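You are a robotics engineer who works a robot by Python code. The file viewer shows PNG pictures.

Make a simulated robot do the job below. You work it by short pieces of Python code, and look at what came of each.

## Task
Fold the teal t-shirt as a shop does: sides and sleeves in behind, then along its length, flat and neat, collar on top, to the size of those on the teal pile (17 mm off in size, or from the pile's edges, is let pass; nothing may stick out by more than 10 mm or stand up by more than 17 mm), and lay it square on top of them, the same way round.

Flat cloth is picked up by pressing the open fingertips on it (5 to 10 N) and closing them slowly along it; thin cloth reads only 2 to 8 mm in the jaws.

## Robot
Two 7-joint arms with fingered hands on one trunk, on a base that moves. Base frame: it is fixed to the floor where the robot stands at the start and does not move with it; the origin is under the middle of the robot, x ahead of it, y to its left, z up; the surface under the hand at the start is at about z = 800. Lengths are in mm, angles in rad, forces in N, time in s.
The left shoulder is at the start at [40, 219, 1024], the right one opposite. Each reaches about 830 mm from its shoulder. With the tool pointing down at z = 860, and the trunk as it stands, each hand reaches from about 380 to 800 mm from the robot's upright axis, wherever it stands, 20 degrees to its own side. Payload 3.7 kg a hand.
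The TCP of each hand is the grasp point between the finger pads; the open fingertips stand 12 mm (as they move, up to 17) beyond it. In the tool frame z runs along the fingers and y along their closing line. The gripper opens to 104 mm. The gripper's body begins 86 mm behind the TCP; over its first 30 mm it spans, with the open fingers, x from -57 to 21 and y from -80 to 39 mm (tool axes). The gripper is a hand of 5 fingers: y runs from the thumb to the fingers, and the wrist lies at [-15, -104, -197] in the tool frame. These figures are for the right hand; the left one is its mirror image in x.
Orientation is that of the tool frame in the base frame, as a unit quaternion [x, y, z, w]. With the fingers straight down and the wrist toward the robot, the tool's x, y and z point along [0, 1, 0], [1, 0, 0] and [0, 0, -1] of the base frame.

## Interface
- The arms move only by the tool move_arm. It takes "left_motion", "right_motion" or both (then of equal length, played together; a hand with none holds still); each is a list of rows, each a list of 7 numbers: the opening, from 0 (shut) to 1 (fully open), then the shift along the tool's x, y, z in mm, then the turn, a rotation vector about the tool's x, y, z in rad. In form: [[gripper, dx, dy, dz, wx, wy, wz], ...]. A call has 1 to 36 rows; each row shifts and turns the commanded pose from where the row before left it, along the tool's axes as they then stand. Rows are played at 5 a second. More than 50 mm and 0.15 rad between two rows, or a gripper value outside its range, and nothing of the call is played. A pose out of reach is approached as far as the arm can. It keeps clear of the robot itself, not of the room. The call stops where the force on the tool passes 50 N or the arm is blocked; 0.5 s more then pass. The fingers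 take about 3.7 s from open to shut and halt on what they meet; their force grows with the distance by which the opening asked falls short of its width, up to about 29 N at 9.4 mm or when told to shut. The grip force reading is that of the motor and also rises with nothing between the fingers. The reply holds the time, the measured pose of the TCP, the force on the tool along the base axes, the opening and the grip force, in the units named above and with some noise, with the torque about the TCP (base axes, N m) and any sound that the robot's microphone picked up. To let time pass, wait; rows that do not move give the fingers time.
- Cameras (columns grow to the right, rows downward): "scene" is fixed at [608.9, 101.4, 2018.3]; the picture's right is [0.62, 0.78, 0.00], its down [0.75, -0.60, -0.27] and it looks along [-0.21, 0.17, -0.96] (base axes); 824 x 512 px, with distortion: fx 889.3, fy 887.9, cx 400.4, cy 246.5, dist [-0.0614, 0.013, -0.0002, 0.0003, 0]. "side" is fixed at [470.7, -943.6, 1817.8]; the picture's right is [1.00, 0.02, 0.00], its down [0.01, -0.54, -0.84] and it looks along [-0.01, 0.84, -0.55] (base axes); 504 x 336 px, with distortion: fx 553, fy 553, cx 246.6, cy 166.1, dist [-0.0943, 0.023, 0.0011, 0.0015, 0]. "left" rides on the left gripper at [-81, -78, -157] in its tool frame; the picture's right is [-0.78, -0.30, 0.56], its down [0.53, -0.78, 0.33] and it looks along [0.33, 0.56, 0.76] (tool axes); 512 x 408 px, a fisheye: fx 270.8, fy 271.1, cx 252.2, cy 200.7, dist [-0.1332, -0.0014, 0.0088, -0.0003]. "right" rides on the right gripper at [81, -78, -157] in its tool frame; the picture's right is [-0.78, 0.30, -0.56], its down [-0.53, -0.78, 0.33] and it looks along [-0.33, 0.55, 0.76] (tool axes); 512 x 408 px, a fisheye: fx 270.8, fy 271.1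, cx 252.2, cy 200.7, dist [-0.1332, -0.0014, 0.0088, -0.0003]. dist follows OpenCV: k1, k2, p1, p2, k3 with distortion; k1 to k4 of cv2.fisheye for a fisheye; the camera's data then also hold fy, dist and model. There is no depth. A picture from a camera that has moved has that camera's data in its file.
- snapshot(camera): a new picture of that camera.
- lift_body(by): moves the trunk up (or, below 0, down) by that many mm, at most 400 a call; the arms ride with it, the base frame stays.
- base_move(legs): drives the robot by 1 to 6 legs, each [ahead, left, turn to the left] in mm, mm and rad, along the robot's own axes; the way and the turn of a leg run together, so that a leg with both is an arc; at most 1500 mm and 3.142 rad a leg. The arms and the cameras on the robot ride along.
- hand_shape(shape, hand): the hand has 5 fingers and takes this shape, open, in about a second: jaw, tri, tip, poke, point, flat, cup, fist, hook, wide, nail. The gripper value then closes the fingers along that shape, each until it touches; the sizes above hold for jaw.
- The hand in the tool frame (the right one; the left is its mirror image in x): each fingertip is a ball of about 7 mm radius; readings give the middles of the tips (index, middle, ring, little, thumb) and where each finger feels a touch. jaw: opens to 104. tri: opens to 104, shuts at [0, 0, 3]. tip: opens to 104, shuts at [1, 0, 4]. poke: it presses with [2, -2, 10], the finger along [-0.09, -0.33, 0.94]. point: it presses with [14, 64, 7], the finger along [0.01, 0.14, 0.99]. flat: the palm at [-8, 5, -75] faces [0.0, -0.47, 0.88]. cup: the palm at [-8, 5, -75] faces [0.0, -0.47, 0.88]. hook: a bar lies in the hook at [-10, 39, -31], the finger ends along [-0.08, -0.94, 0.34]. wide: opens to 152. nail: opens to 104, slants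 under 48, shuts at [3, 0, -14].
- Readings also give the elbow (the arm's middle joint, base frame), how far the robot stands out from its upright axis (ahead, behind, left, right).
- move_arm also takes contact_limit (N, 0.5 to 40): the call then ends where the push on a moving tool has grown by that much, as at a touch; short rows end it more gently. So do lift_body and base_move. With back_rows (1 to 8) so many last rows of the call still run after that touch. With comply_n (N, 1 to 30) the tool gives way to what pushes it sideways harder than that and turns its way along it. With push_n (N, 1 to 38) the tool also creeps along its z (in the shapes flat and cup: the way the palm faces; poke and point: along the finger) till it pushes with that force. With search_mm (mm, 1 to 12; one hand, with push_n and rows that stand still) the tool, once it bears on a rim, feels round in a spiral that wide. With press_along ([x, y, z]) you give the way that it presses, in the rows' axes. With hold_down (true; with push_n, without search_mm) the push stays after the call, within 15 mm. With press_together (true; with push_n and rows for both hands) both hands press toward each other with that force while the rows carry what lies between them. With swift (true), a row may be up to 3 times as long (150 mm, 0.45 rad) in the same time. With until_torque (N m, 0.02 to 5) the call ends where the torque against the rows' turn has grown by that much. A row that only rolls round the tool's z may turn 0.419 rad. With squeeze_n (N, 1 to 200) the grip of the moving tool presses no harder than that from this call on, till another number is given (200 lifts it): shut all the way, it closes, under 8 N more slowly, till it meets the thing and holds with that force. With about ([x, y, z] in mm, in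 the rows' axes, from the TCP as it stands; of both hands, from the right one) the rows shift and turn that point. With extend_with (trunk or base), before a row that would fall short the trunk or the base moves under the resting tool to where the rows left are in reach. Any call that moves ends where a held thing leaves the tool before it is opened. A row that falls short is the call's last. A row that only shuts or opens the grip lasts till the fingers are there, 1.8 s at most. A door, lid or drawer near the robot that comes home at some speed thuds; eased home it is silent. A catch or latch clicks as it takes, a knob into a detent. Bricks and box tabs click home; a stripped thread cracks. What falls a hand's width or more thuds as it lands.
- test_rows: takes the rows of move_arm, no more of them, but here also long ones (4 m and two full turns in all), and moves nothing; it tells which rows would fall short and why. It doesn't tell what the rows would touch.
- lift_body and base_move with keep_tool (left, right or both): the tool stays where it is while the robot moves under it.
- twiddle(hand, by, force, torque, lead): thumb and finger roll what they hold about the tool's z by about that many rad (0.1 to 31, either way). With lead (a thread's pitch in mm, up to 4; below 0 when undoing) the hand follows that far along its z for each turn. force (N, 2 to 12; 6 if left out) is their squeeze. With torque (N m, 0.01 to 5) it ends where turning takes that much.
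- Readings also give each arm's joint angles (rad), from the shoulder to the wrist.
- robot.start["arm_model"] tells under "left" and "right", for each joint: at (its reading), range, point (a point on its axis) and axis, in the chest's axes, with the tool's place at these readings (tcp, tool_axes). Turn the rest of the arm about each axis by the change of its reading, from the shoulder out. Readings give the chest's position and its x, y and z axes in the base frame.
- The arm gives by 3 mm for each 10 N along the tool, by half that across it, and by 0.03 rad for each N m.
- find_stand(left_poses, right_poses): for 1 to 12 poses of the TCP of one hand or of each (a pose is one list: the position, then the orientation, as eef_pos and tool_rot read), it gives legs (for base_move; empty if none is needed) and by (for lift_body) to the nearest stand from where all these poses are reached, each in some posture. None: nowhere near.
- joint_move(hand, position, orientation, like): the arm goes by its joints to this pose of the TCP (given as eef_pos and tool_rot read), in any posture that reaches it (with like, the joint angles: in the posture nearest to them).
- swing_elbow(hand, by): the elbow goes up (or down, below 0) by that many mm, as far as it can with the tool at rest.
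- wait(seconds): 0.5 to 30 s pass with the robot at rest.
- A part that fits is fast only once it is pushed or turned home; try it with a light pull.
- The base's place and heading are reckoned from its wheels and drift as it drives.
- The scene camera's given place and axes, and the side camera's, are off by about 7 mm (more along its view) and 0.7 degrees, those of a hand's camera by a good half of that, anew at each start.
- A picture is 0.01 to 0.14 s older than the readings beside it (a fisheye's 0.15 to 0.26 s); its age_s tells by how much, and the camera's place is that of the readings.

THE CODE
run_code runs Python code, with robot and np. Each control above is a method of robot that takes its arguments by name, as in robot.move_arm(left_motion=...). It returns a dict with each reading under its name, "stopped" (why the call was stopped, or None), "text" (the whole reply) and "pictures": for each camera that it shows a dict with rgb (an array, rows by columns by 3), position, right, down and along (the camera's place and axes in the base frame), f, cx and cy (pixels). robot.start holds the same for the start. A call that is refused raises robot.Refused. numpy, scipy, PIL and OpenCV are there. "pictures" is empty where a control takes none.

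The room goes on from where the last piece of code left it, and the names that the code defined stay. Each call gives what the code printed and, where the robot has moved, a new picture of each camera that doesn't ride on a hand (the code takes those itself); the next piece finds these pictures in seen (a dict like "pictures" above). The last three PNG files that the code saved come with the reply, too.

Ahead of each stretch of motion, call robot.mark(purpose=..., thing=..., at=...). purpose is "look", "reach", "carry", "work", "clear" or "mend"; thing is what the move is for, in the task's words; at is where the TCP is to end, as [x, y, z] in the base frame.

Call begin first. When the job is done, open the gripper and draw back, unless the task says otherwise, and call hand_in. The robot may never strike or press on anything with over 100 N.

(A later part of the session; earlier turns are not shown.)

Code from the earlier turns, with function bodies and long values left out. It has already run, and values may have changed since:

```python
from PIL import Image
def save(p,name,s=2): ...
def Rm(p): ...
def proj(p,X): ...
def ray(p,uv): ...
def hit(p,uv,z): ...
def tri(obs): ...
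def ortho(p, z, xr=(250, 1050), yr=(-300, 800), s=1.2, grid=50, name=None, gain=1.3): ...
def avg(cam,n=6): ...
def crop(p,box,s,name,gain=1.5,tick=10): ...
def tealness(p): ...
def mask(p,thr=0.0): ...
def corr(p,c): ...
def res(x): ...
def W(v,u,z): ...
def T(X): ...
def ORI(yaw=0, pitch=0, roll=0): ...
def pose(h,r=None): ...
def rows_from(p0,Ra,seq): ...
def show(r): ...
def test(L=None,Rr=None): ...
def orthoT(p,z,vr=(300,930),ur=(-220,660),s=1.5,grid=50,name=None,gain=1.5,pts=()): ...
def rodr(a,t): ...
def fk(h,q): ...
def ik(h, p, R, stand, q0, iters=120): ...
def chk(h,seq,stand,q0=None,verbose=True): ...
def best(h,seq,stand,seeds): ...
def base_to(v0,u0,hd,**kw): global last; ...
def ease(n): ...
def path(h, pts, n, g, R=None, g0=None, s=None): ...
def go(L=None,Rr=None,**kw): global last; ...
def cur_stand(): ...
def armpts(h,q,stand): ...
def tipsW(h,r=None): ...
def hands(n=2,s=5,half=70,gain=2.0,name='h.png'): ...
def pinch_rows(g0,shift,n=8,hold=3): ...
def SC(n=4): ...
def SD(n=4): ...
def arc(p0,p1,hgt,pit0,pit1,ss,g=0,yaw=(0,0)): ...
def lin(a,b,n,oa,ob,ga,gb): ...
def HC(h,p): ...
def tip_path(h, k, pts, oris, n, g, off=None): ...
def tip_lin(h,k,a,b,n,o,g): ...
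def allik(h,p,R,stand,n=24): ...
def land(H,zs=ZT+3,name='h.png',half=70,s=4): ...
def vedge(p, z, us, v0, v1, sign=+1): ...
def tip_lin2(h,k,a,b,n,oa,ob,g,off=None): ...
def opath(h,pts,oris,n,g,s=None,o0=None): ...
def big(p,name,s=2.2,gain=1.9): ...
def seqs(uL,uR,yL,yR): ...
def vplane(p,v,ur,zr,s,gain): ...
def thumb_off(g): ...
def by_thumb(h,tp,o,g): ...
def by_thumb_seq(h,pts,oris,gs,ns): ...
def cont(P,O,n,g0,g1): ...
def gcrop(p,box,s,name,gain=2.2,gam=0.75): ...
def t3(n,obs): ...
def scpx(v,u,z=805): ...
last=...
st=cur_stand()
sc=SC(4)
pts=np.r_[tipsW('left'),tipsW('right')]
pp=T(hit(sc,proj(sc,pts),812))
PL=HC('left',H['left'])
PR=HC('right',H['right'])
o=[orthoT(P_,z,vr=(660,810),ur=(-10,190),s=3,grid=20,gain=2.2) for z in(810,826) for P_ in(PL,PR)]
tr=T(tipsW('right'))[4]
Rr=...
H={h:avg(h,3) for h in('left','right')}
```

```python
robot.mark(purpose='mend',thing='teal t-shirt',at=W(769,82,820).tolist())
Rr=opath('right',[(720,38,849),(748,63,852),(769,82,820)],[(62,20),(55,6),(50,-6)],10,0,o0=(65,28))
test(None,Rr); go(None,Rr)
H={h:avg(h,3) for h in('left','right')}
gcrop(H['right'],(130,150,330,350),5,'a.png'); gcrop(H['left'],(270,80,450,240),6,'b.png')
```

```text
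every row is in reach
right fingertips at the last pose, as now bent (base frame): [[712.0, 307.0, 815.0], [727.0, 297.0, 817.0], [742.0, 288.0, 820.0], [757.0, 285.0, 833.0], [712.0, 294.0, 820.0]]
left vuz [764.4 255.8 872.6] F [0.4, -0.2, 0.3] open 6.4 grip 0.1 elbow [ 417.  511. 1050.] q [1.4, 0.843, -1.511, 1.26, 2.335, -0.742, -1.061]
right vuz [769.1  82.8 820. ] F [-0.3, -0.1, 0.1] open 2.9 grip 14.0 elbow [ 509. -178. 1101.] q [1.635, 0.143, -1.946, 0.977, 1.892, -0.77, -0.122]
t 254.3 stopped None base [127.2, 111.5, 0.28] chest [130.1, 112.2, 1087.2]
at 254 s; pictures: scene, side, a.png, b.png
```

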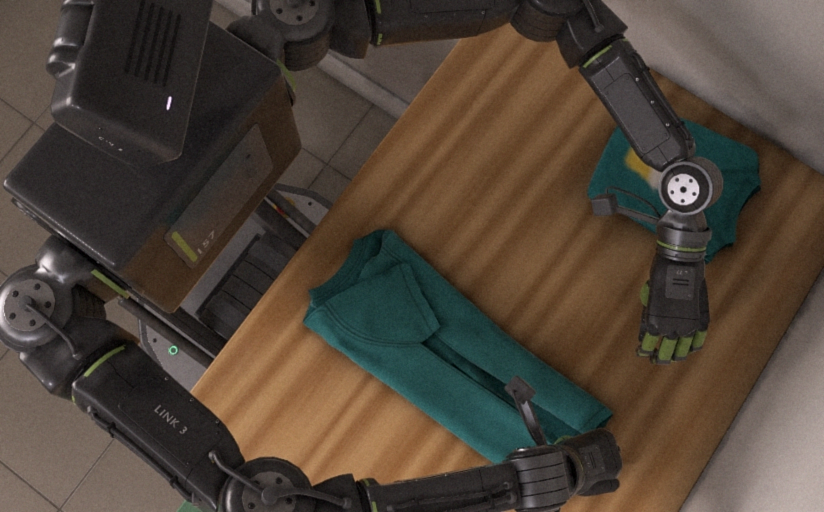

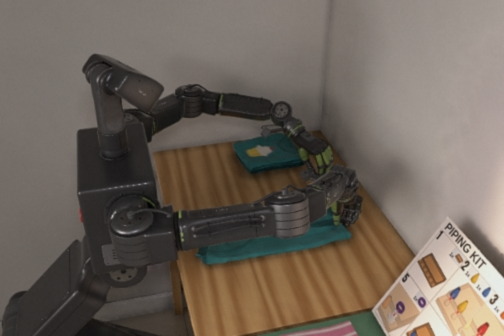

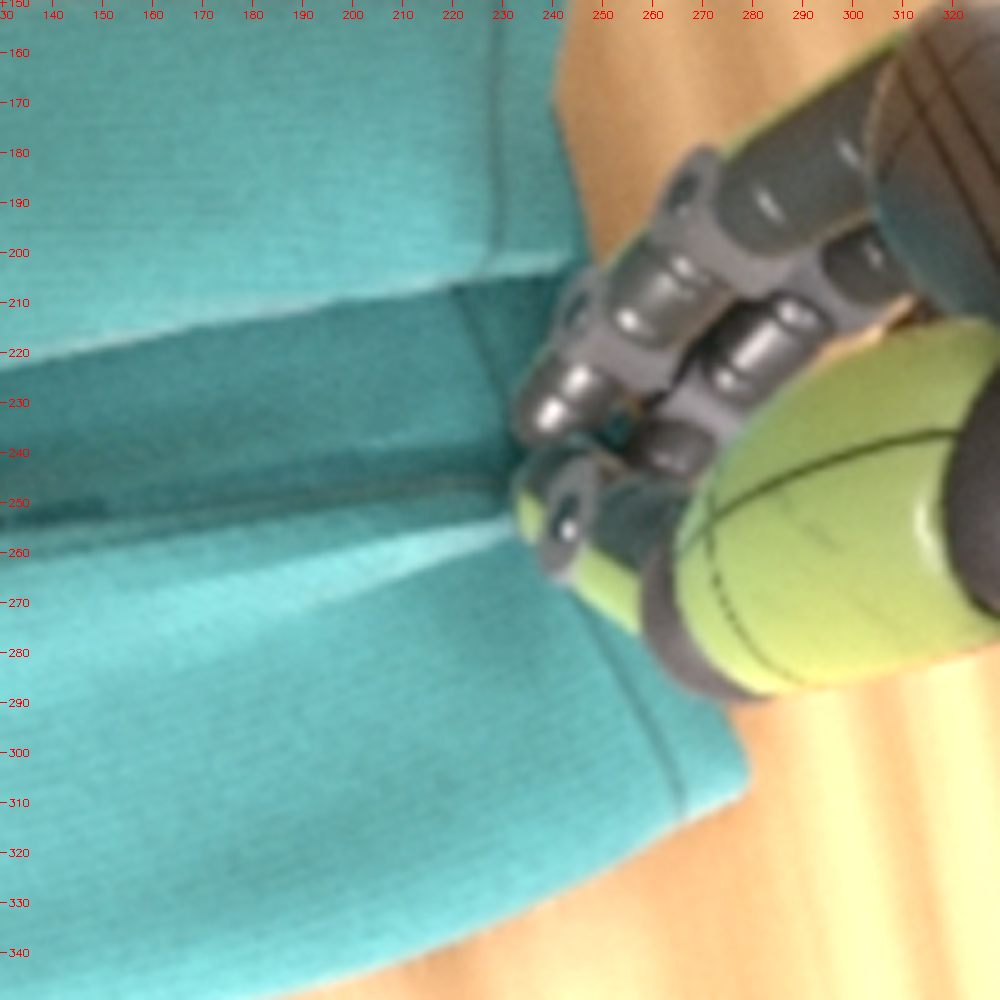

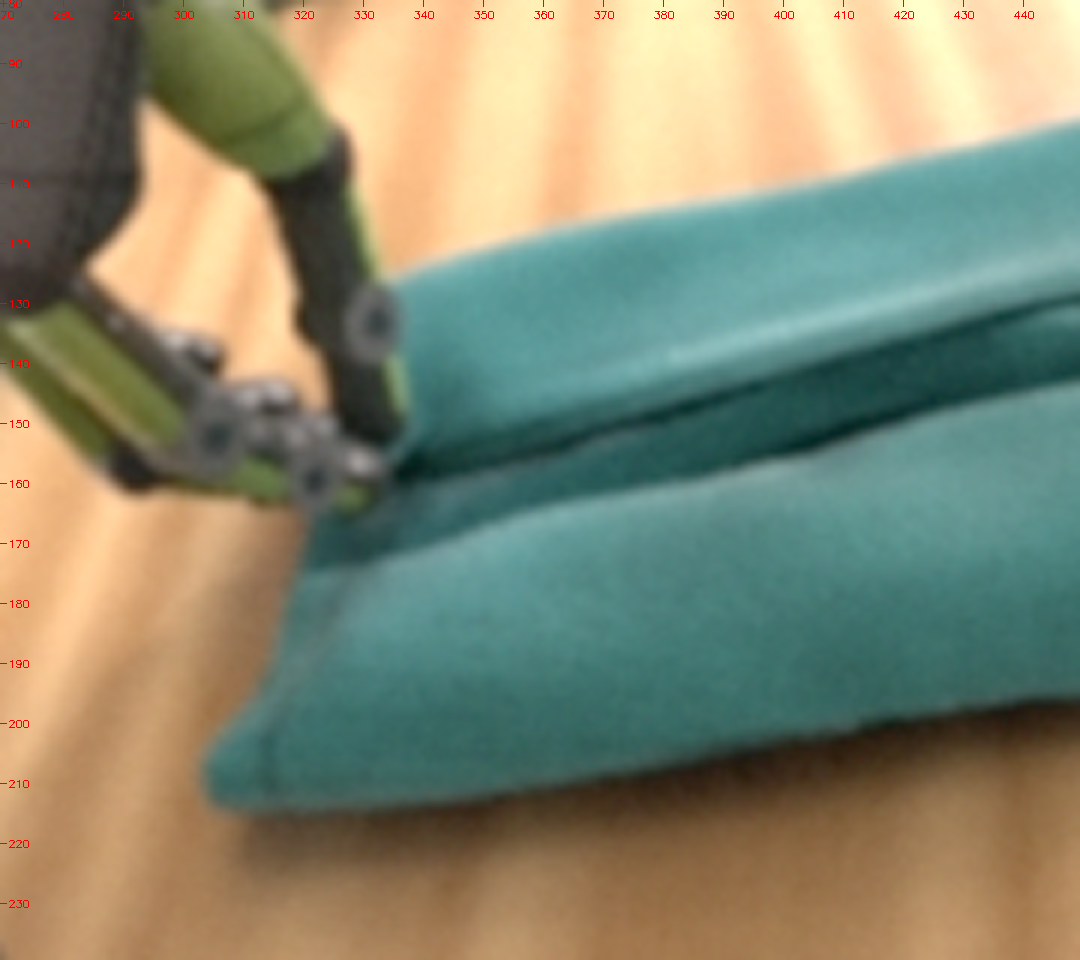

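```python
robot.mark(purpose='mend',thing='teal t-shirt',at=W(672,40,815).tolist())
Rr=lin((769,82,820),(772,85,820),3,(50,-6),(50,-6),0.04,0.25)+lin((772,85,820),(776,89,845),2,(50,-6),(51,-4),.25,.25)
Rr+=cont([(776,89,845),(745,65,862),(690,42,850),(672,40,832)],[(51,-4),(62,4),(76,12),(80,14)],8,.25,.08)
L=[(W(764.5,255.5,872.6),ORI(-60,22),.05)]*4+opath('left',[(705,185,862),(675,152,836)],[(-68,17),(-75,14)],9,0.08,o0=(-60,22))
test(L,Rr); go(L,Rr)
H={h:avg(h,3) for h in('left','right')}
gcrop(H['right'],(60,100,400,400),3,'b.png'); gcrop(H['left'],(120,100,460,400),3,'c.png')
sc=SC(4); orthoT(sc,805,vr=(480,830),ur=(-40,300),s=3,grid=50,gain=1.7,name='a.png');
```

```text
every row is in reach
left fingertips at the last pose, as now bent (base frame): [[605.0, 323.0, 835.0], [619.0, 333.0, 835.0], [634.0, 342.0, 839.0], [645.0, 350.0, 852.0], [600.0, 344.0, 831.0]]
right fingertips at the last pose, as now bent (base frame): [[626.0, 237.0, 830.0], [644.0, 234.0, 830.0], [661.0, 234.0, 833.0], [675.0, 233.0, 846.0], [632.0, 225.0, 830.0]]
left vuz [674.5 151.8 836. ] F [0.5, -0.1, 0.0] open 9.9 grip 0.1 elbow [ 435.  493. 1060.] q [1.464, 0.766, -1.682, 1.56, 2.136, -0.665, -0.859]
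right vuz [672.   40.  831.6] F [0.0, 0.1, -0.1] open 9.5 grip 0.1 elbow [ 457. -320. 1045.] q [1.415, 0.625, -1.62, 1.496, 2.089, -0.7, -0.859]
t 257.3 stopped None base [127.2, 111.6, 0.28] chest [129.9, 110.7, 1087.0]
at 257 s; pictures: scene, side, b.png, c.png, a.png
```

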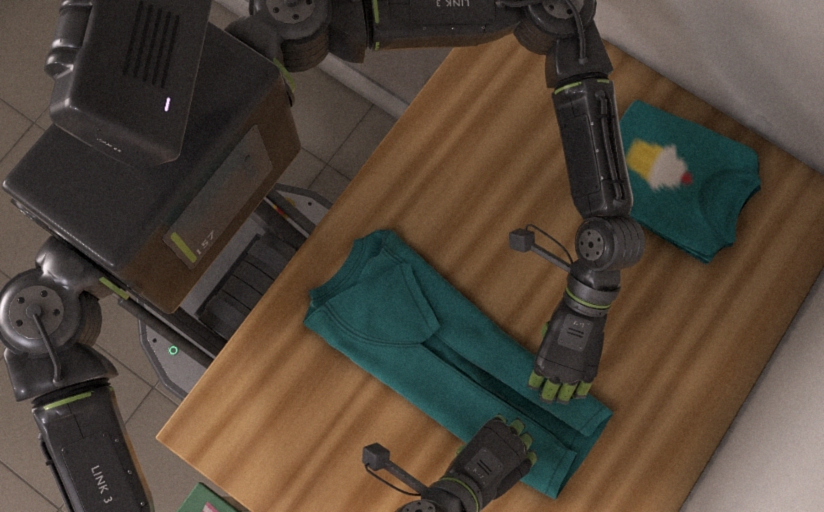

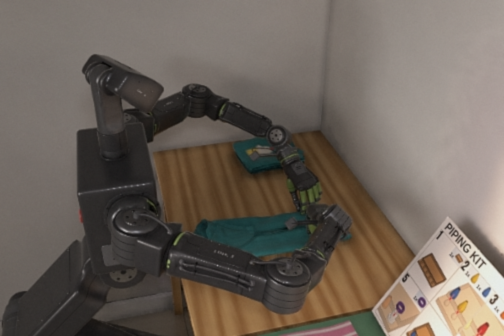

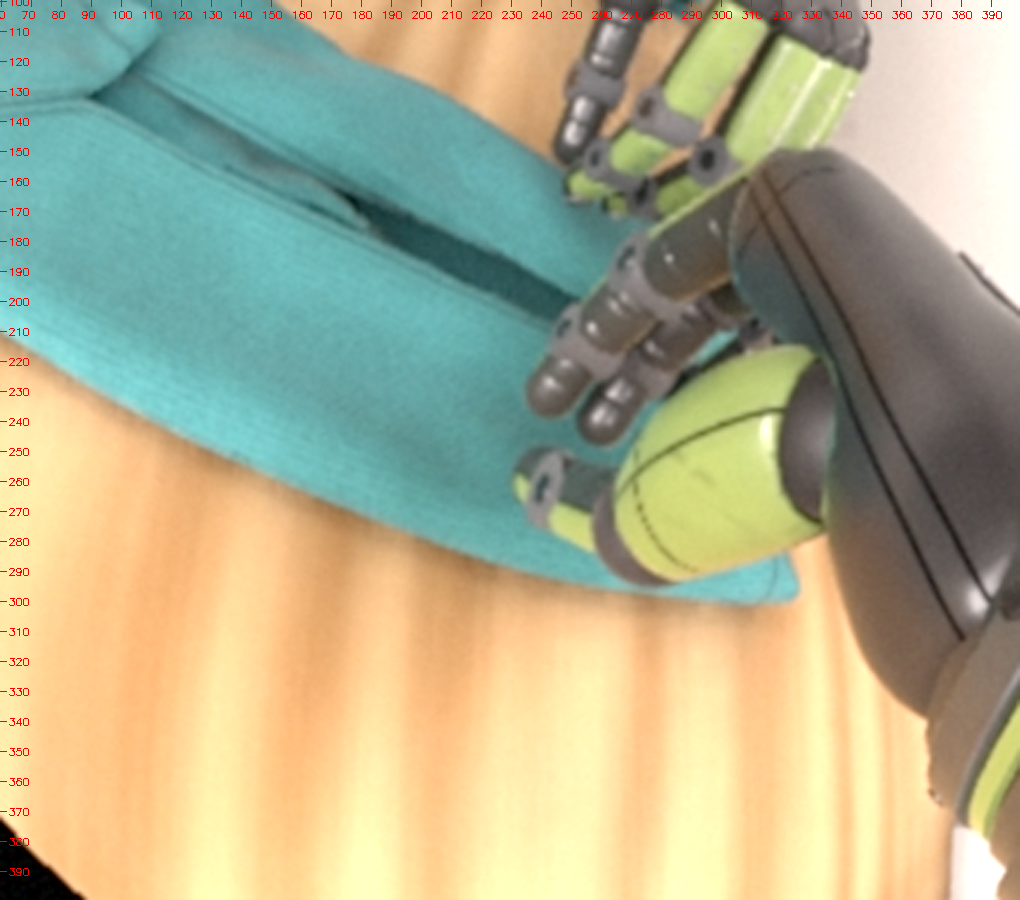

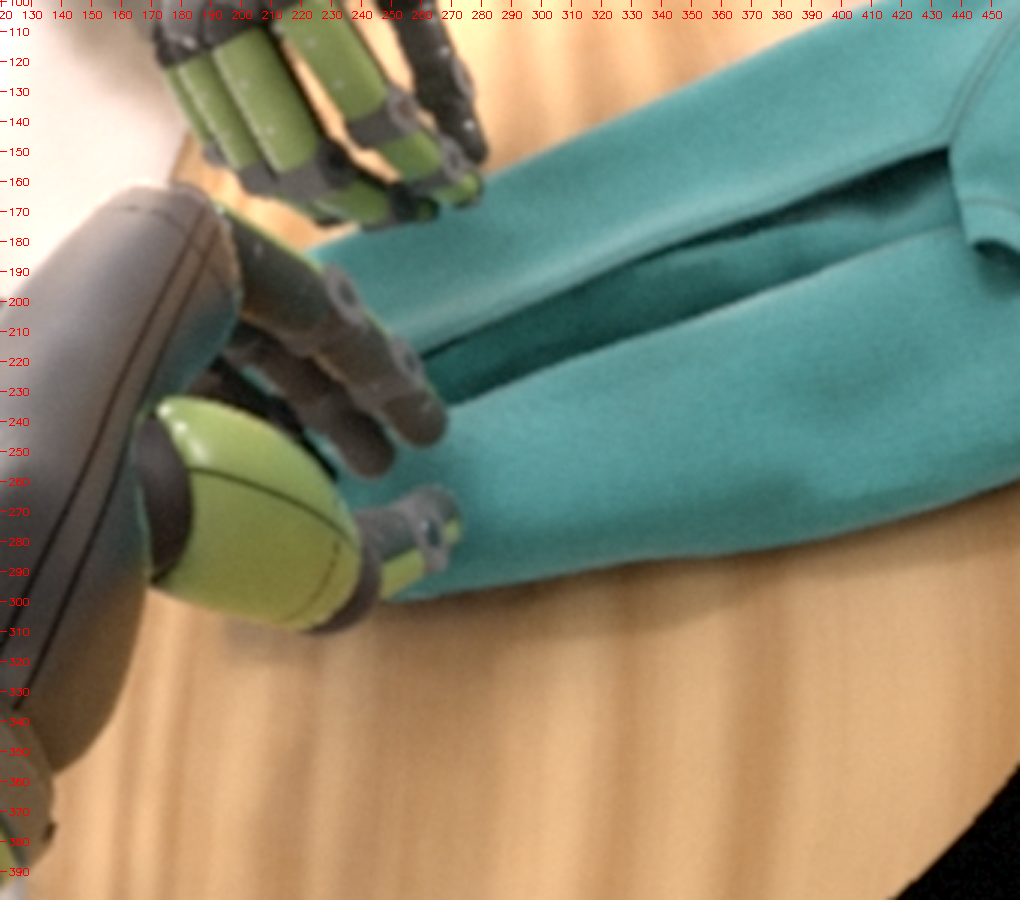

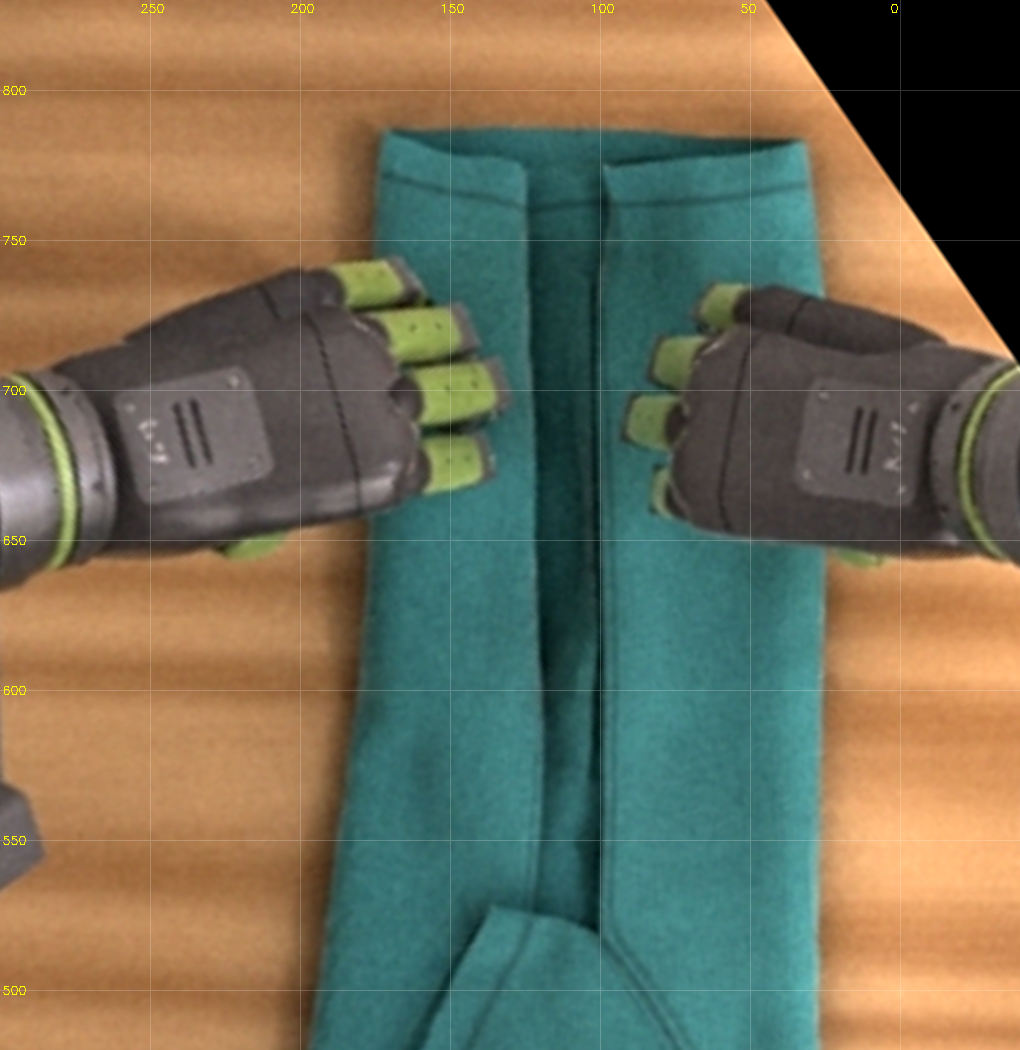

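```python
robot.mark(purpose='mend',thing='teal t-shirt',at=W(628,170,813).tolist())
L=opath('left',[(634,152,830),(628,152,813.5)],[(-76,11),(-76,10)],5,0.08,o0=(-75,14))
Rr=opath('right',[(632,40,828),(626,40,812)],[(80,11),(80,10)],5,0.08,o0=(80,14))
L+=lin((628,152,813.5),(628,170,813),5,(-76,10),(-76,10),.08,.08); Rr+=lin((626,40,812),(626,40,811.5),5,(80,10),(80,10),.08,.08)
test(L,Rr); go(L,Rr)
H={h:avg(h,3) for h in('left','right')}
gcrop(H['left'],(120,100,460,400),3,'c.png')
sc=SC(4); orthoT(sc,805,vr=(480,830),ur=(-40,300),s=3,grid=50,gain=1.7,name='a.png');
```

```text
every row is in reach
left fingertips at the last pose, as now bent (base frame): [[556.0, 327.0, 811.0], [571.0, 336.0, 811.0], [585.0, 344.0, 815.0], [597.0, 351.0, 828.0], [550.0, 350.0, 808.0]]
right fingertips at the last pose, as now bent (base frame): [[582.0, 222.0, 811.0], [599.0, 226.0, 811.0], [615.0, 229.0, 814.0], [631.0, 231.0, 826.0], [589.0, 210.0, 811.0]]
left vuz [628.9 169.8 813.2] F [0.4, -0.9, 2.4] open 9.9 grip 0.1 elbow [ 415.  516. 1065.] q [1.494, 0.86, -1.777, 1.735, 2.035, -0.616, -0.784]
right vuz [626.1  39.7 814.7] F [0.4, -0.3, 3.4] open 8.8 grip 0.0 elbow [ 452. -332. 1061.] q [1.487, 0.667, -1.759, 1.681, 1.962, -0.611, -0.667]
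t 259.8 stopped None base [127.2, 111.5, 0.28] chest [129.1, 110.3, 1085.5]
at 260 s; pictures: scene, side, c.png, a.png
```

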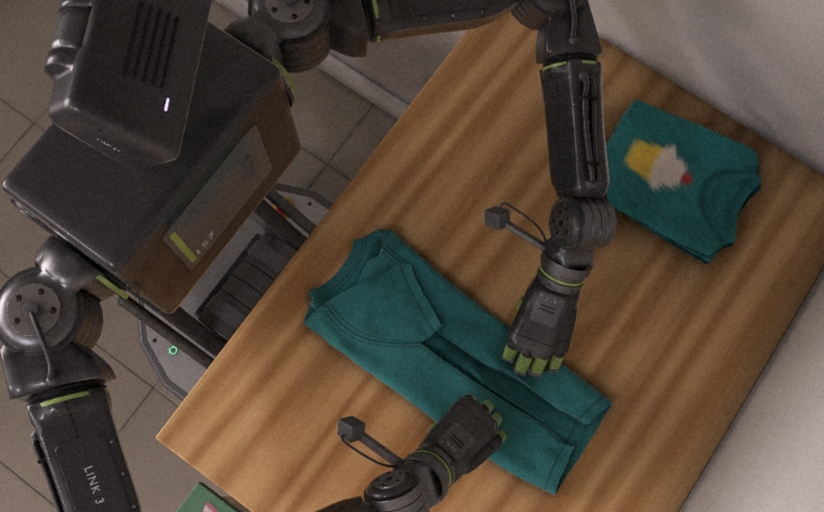

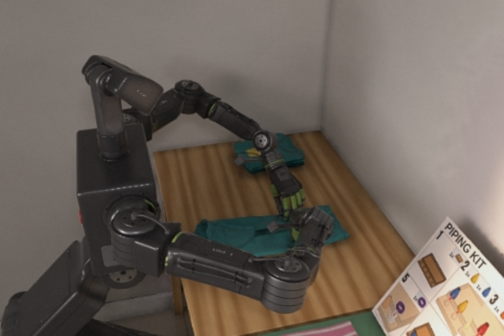

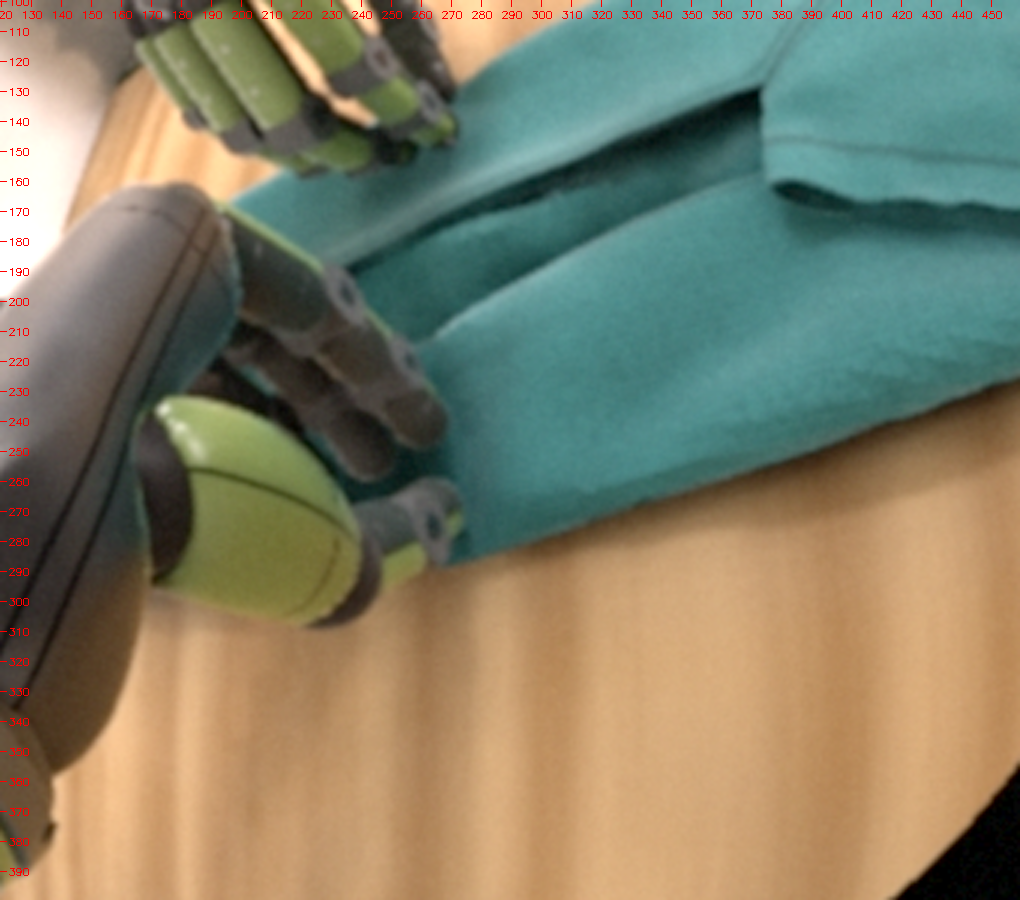

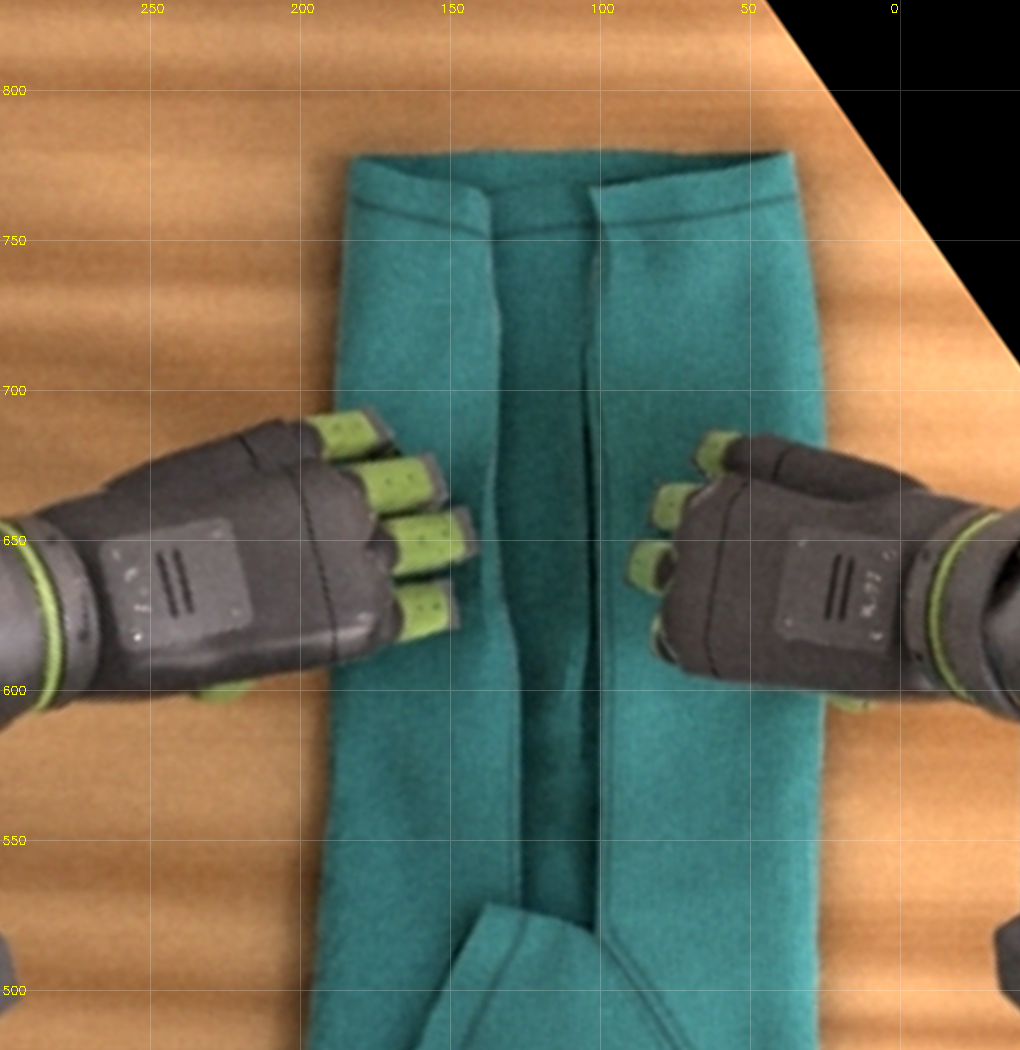

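```python
def idx_off(h,g): return np.array([-6 if h=='left' else 6,7+52*g,3.8])
def by_idx_seq(h,pts,oris,gs,ns):
    out=[]
    for i,n in enumerate(ns):
        for s in np.arange(1,n+1)/n:
            R=ORI(*(np.array(oris[i])*(1-s)+np.array(oris[i+1])*s)); g=gs[i]*(1-s)+gs[i+1]*s
            out.append((W(*(np.array(pts[i])*(1-s)+np.array(pts[i+1])*s))-R.apply(idx_off(h,g)),R,g))
    return out
robot.mark(purpose='mend',thing='teal t-shirt',at=W(733,138,825).tolist())
tl=T(tipsW('left'))[0]; print(tl)
L=by_idx_seq('left',[tl,tl+(2,0,24),(690,130,846),(728,115,836),(730,115,820)],[(-76,10),(-76,8),(-78,-2),(-80,-10),(-80,-10)],[.08,.08,.2,.32,.32],[2,3,3,2])
Rr=opath('right',[(626,40,838),(650,5,865),(690,-35,872)],[(80,10),(78,16),(75,24)],10,0.2,o0=(80,10))
for k in (0,1,2): Rr[k]=(Rr[k][0],Rr[k][1],.08)
test(L,Rr); go(L,Rr)
H={h:avg(h,4) for h in('left','right')}
print(np.round(T(tipsW('left')),1).tolist())
gcrop(H['left'],(180,140,380,340),5,'b.png'); gcrop(H['right'],(120,90,300,250),5.5,'c.png')
```

```text
[625.77615398 156.24234815 811.7695084 ]
every row is in reach
left fingertips at the last pose, as now bent (base frame): [[663.0, 326.0, 821.0], [677.0, 335.0, 821.0], [693.0, 341.0, 825.0], [708.0, 343.0, 838.0], [658.0, 350.0, 827.0]]
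right fingertips at the last pose, as now bent (base frame): [[665.0, 172.0, 870.0], [682.0, 173.0, 870.0], [698.0, 172.0, 874.0], [715.0, 170.0, 886.0], [672.0, 151.0, 862.0]]
left vuz [731.8 137.6 827.2] F [0.3, -0.1, 0.4] open 31.9 grip 0.1 elbow [ 499.  378. 1091.] q [1.602, 0.347, -1.801, 1.058, 2.047, -1.054, -0.82]
right vuz [689.8 -34.8 869.6] F [0.2, 0.4, -0.1] open 21.1 grip 0.1 elbow [ 415. -372. 1037.] q [1.346, 0.833, -1.473, 1.503, 2.304, -0.744, -1.077]
t 263.0 stopped None base [127.2, 111.5, 0.28] chest [130.5, 109.8, 1085.1]
[[729.6, 114.6, 819.0], [745.8, 117.0, 819.0], [763.8, 117.4, 823.2], [779.3, 117.8, 834.4], [728.6, 160.9, 828.6]]
at 263 s; pictures: scene, side, b.png, c.png
```

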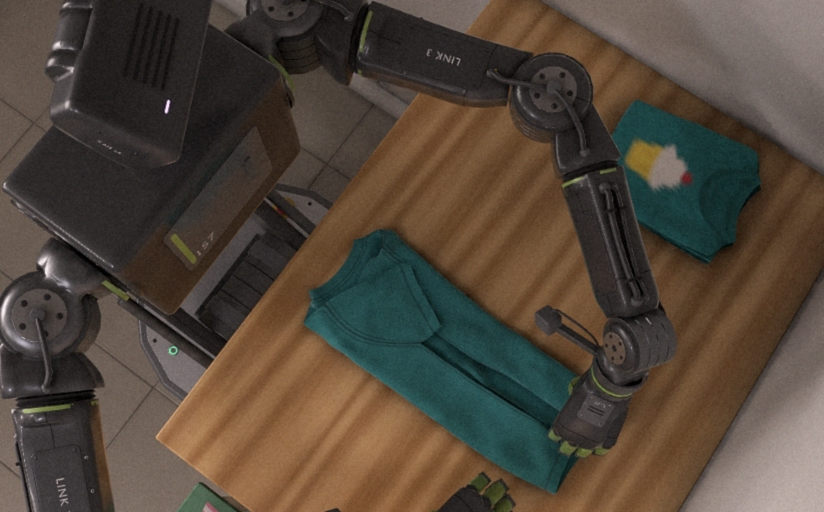

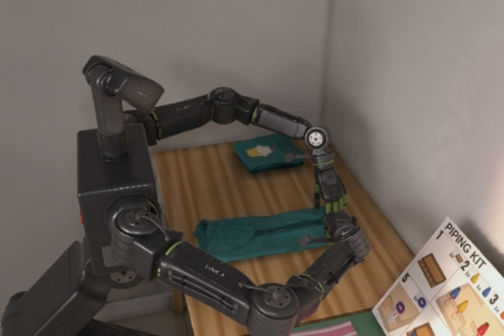

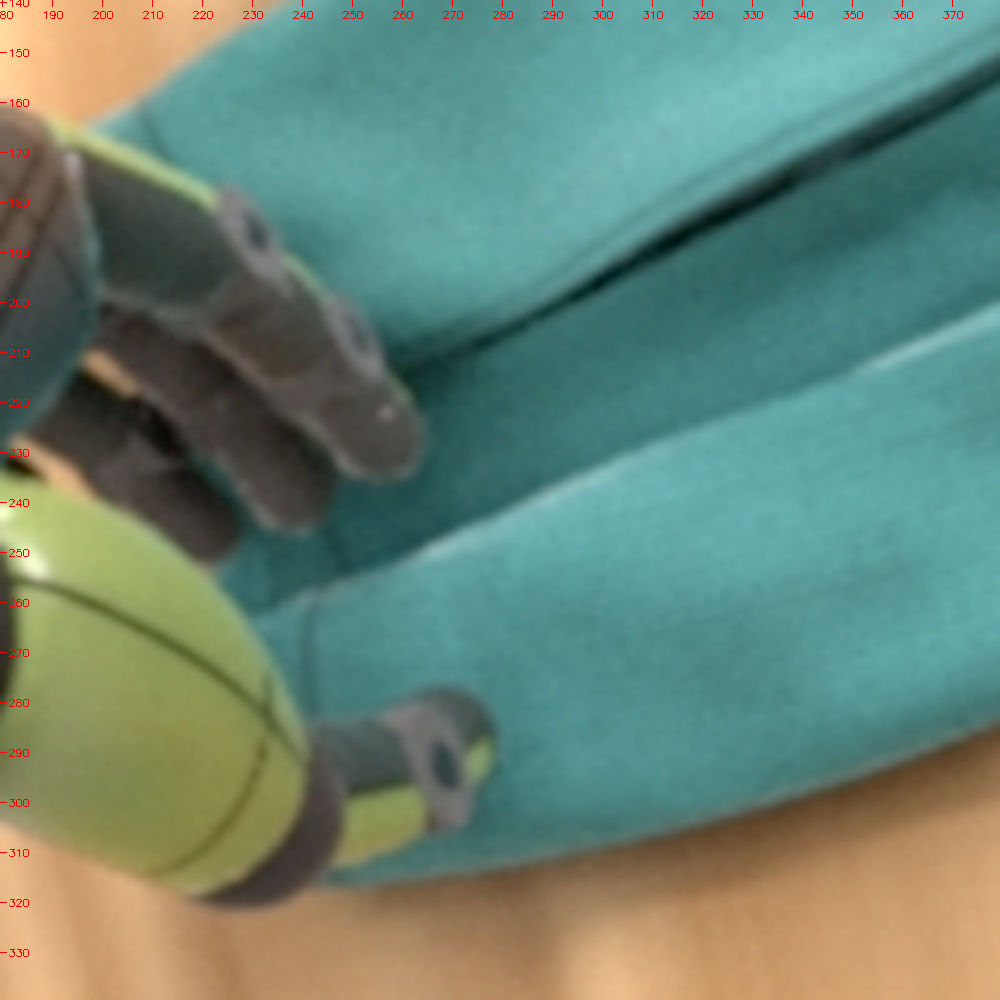

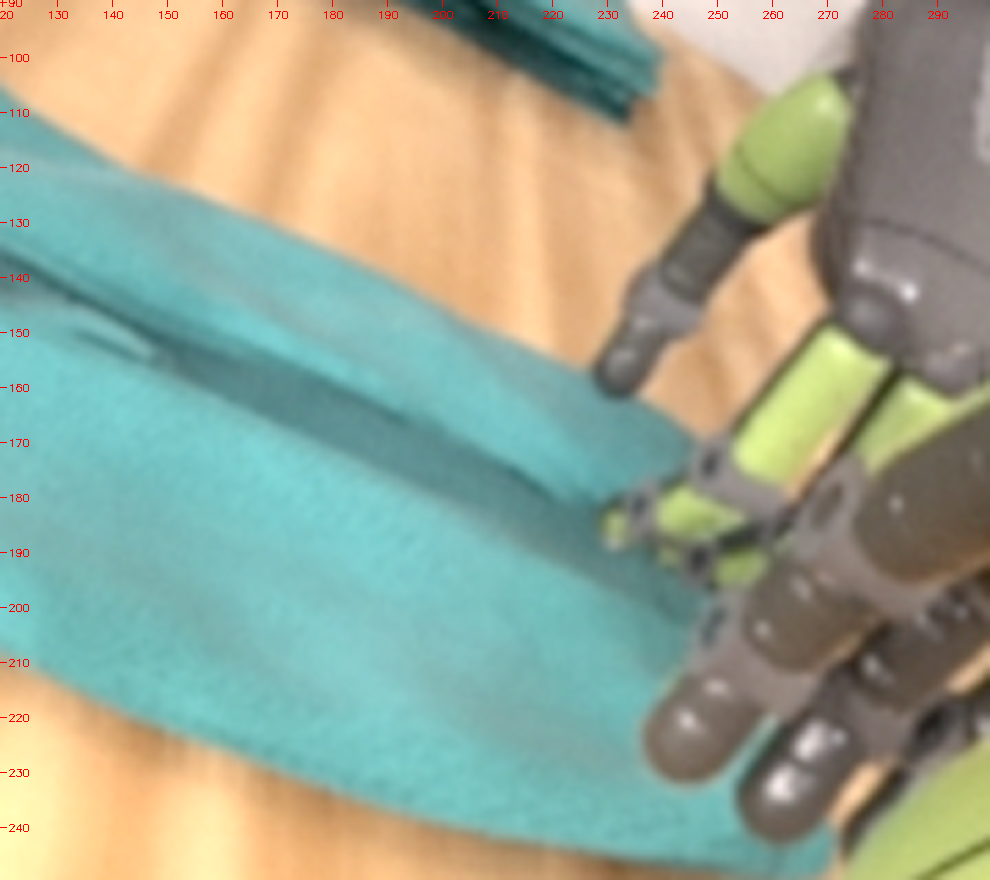

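```python
L=by_idx_seq('left',[(730,115,819),(731,119,809.5),(731,128,809.5),(732,139,815),(732,139,815)],[(-80,-10),(-80,-12),(-80,-14),(-80,-14),(-80,-14)],[.32,.32,.26,0,0],[2,2,7,2])
go(L,None,squeeze_n=12)
p=T(pose('left')[0])
L=opath('left',[p+(0,8,18),p+(0,28,28)],[(-80,-8),(-80,2)],5,0,o0=(-80,-14))
go(L,None)
H={h:avg(h,4) for h in('left','right')}
gcrop(H['left'],(180,140,380,340),5,'b.png'); gcrop(H['right'],(120,90,300,250),5.5,'c.png')
```

```text
left vuz [737.  145.1 820.6] F [0.0, -0.1, 0.7] open 9.9 grip 11.7 elbow [ 502.  365. 1093.] q [1.604, 0.307, -1.834, 0.997, 2.032, -1.086, -0.826]
right vuz [689.6 -34.7 869.5] F [0.0, 0.3, 0.1] open 21.1 grip 0.0 elbow [ 415. -371. 1038.] q [1.34, 0.831, -1.473, 1.501, 2.306, -0.742, -1.082]
t 266.6 stopped None base [127.2, 111.6, 0.28] chest [130.6, 109.9, 1087.5]
left vuz [737.1 174.9 848.4] F [0.1, -0.2, 0.3] open 9.9 grip 11.6 elbow [ 477.  434. 1080.] q [1.555, 0.541, -1.696, 1.134, 2.178, -1.002, -1.005]
right vuz [689.7 -34.3 869.5] F [0.1, 0.3, 0.1] open 21.1 grip 0.0 elbow [ 415. -372. 1038.] q [1.347, 0.833, -1.482, 1.503, 2.311, -0.738, -1.082]
t 268.1 stopped None base [127.2, 111.6, 0.28] chest [130.4, 110.2, 1086.1]
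at 268 s; pictures: scene, side, b.png, c.png
```

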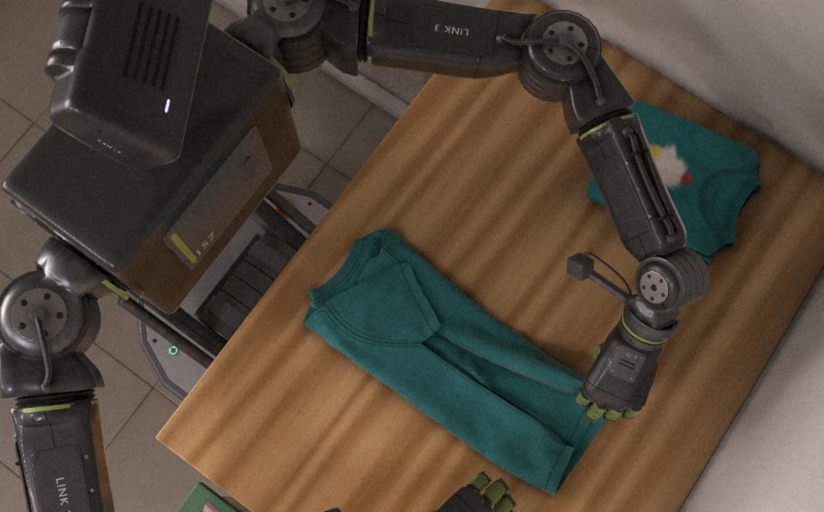

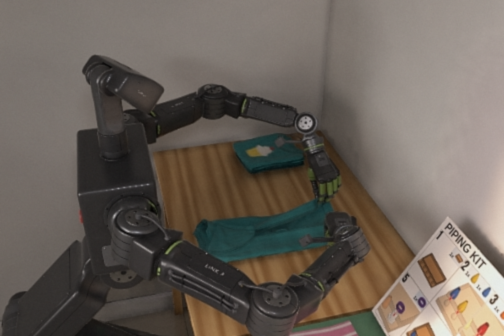

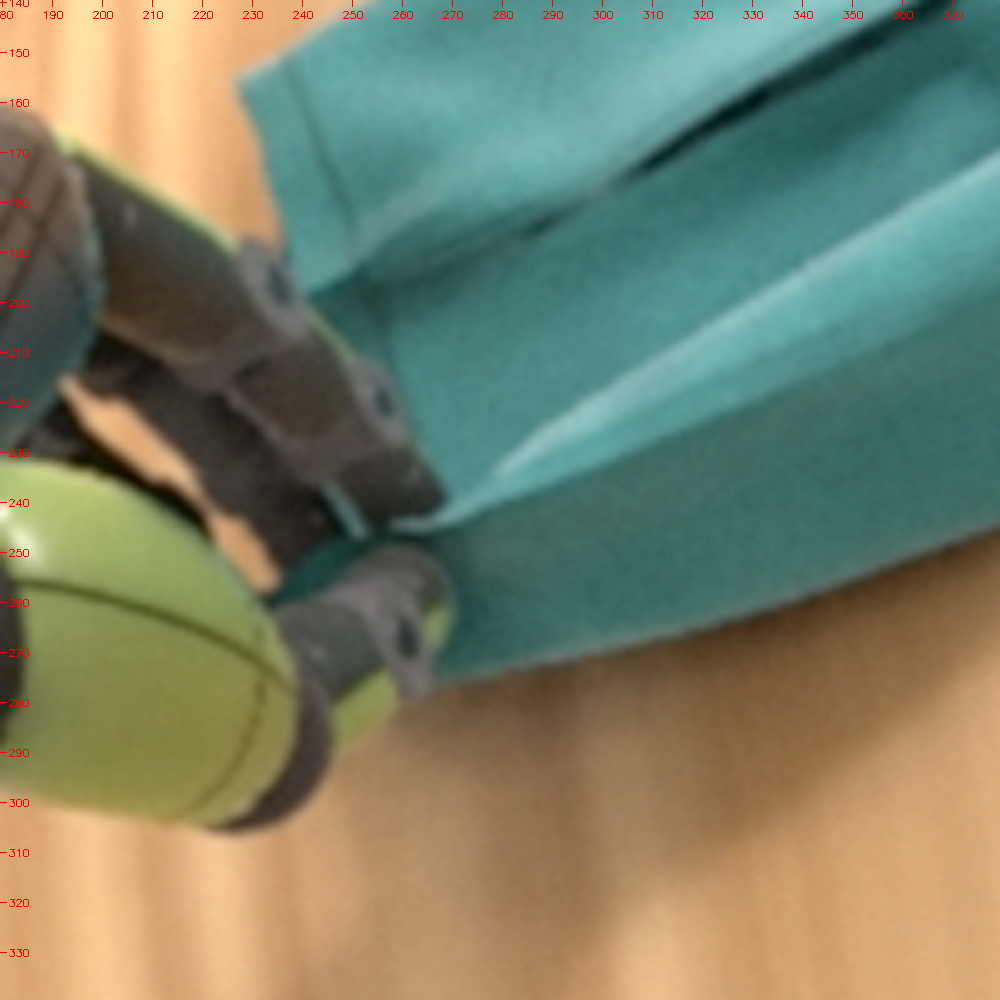

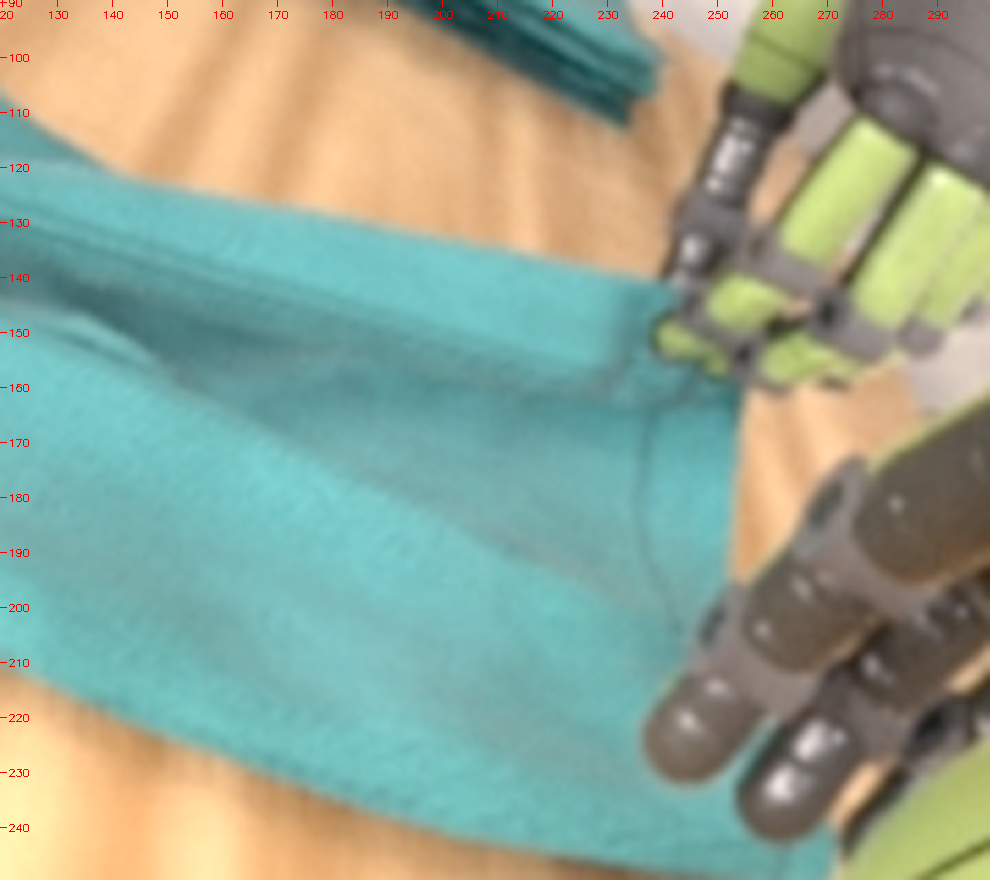

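```python
robot.mark(purpose='mend',thing='teal t-shirt',at=W(738,232,826).tolist())
Rr=opath('right',[(725,20,852),(738,45,830),(738,46,813)],[(78,17),(80,12),(80,11)],7,0.08,o0=(75,24))
L=[(W(737,175,848.4),ORI(-80,2),0)]*4+lin((737,175,848.4),(737,195,846),3,(-80,2),(-80,10),0,0)
L+=lin((737,195,846),(738,232,826),5,(-80,10),(-80,28),0,0); Rr+=[Rr[-1]]*5
test(L,Rr); go(L,Rr)
H={h:avg(h,4) for h in('left','right')}
gcrop(H['left'],(180,120,420,340),4.2,'b.png'); gcrop(H['right'],(120,70,320,270),5,'c.png')
sc=SC(4); orthoT(sc,805,vr=(500,830),ur=(-20,320),s=3,grid=50,gain=1.7,name='a.png');
```

```text
every row is in reach
left fingertips at the last pose, as now bent (base frame): [[642.0, 417.0, 828.0], [657.0, 425.0, 828.0], [671.0, 436.0, 830.0], [683.0, 446.0, 841.0], [641.0, 432.0, 825.0]]
right fingertips at the last pose, as now bent (base frame): [[688.0, 269.0, 813.0], [705.0, 270.0, 813.0], [720.0, 272.0, 817.0], [736.0, 274.0, 829.0], [697.0, 235.0, 807.0]]
left vuz [737.7 232.  825.5] F [0.5, -1.2, -0.5] open 9.9 grip 12.1 elbow [ 436.  476. 1002.] q [1.216, 0.696, -1.346, 0.983, 2.512, -1.1, -1.525]
right vuz [738.5  46.8 814.3] F [0.5, 0.5, 2.8] open 7.0 grip 0.0 elbow [ 487. -259. 1037.] q [1.405, 0.41, -1.602, 1.075, 2.196, -0.852, -1.051]
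t 271.2 stopped None base [127.2, 111.6, 0.28] chest [129.9, 111.2, 1086.1]
at 271 s; pictures: scene, side, b.png, c.png, a.png
```

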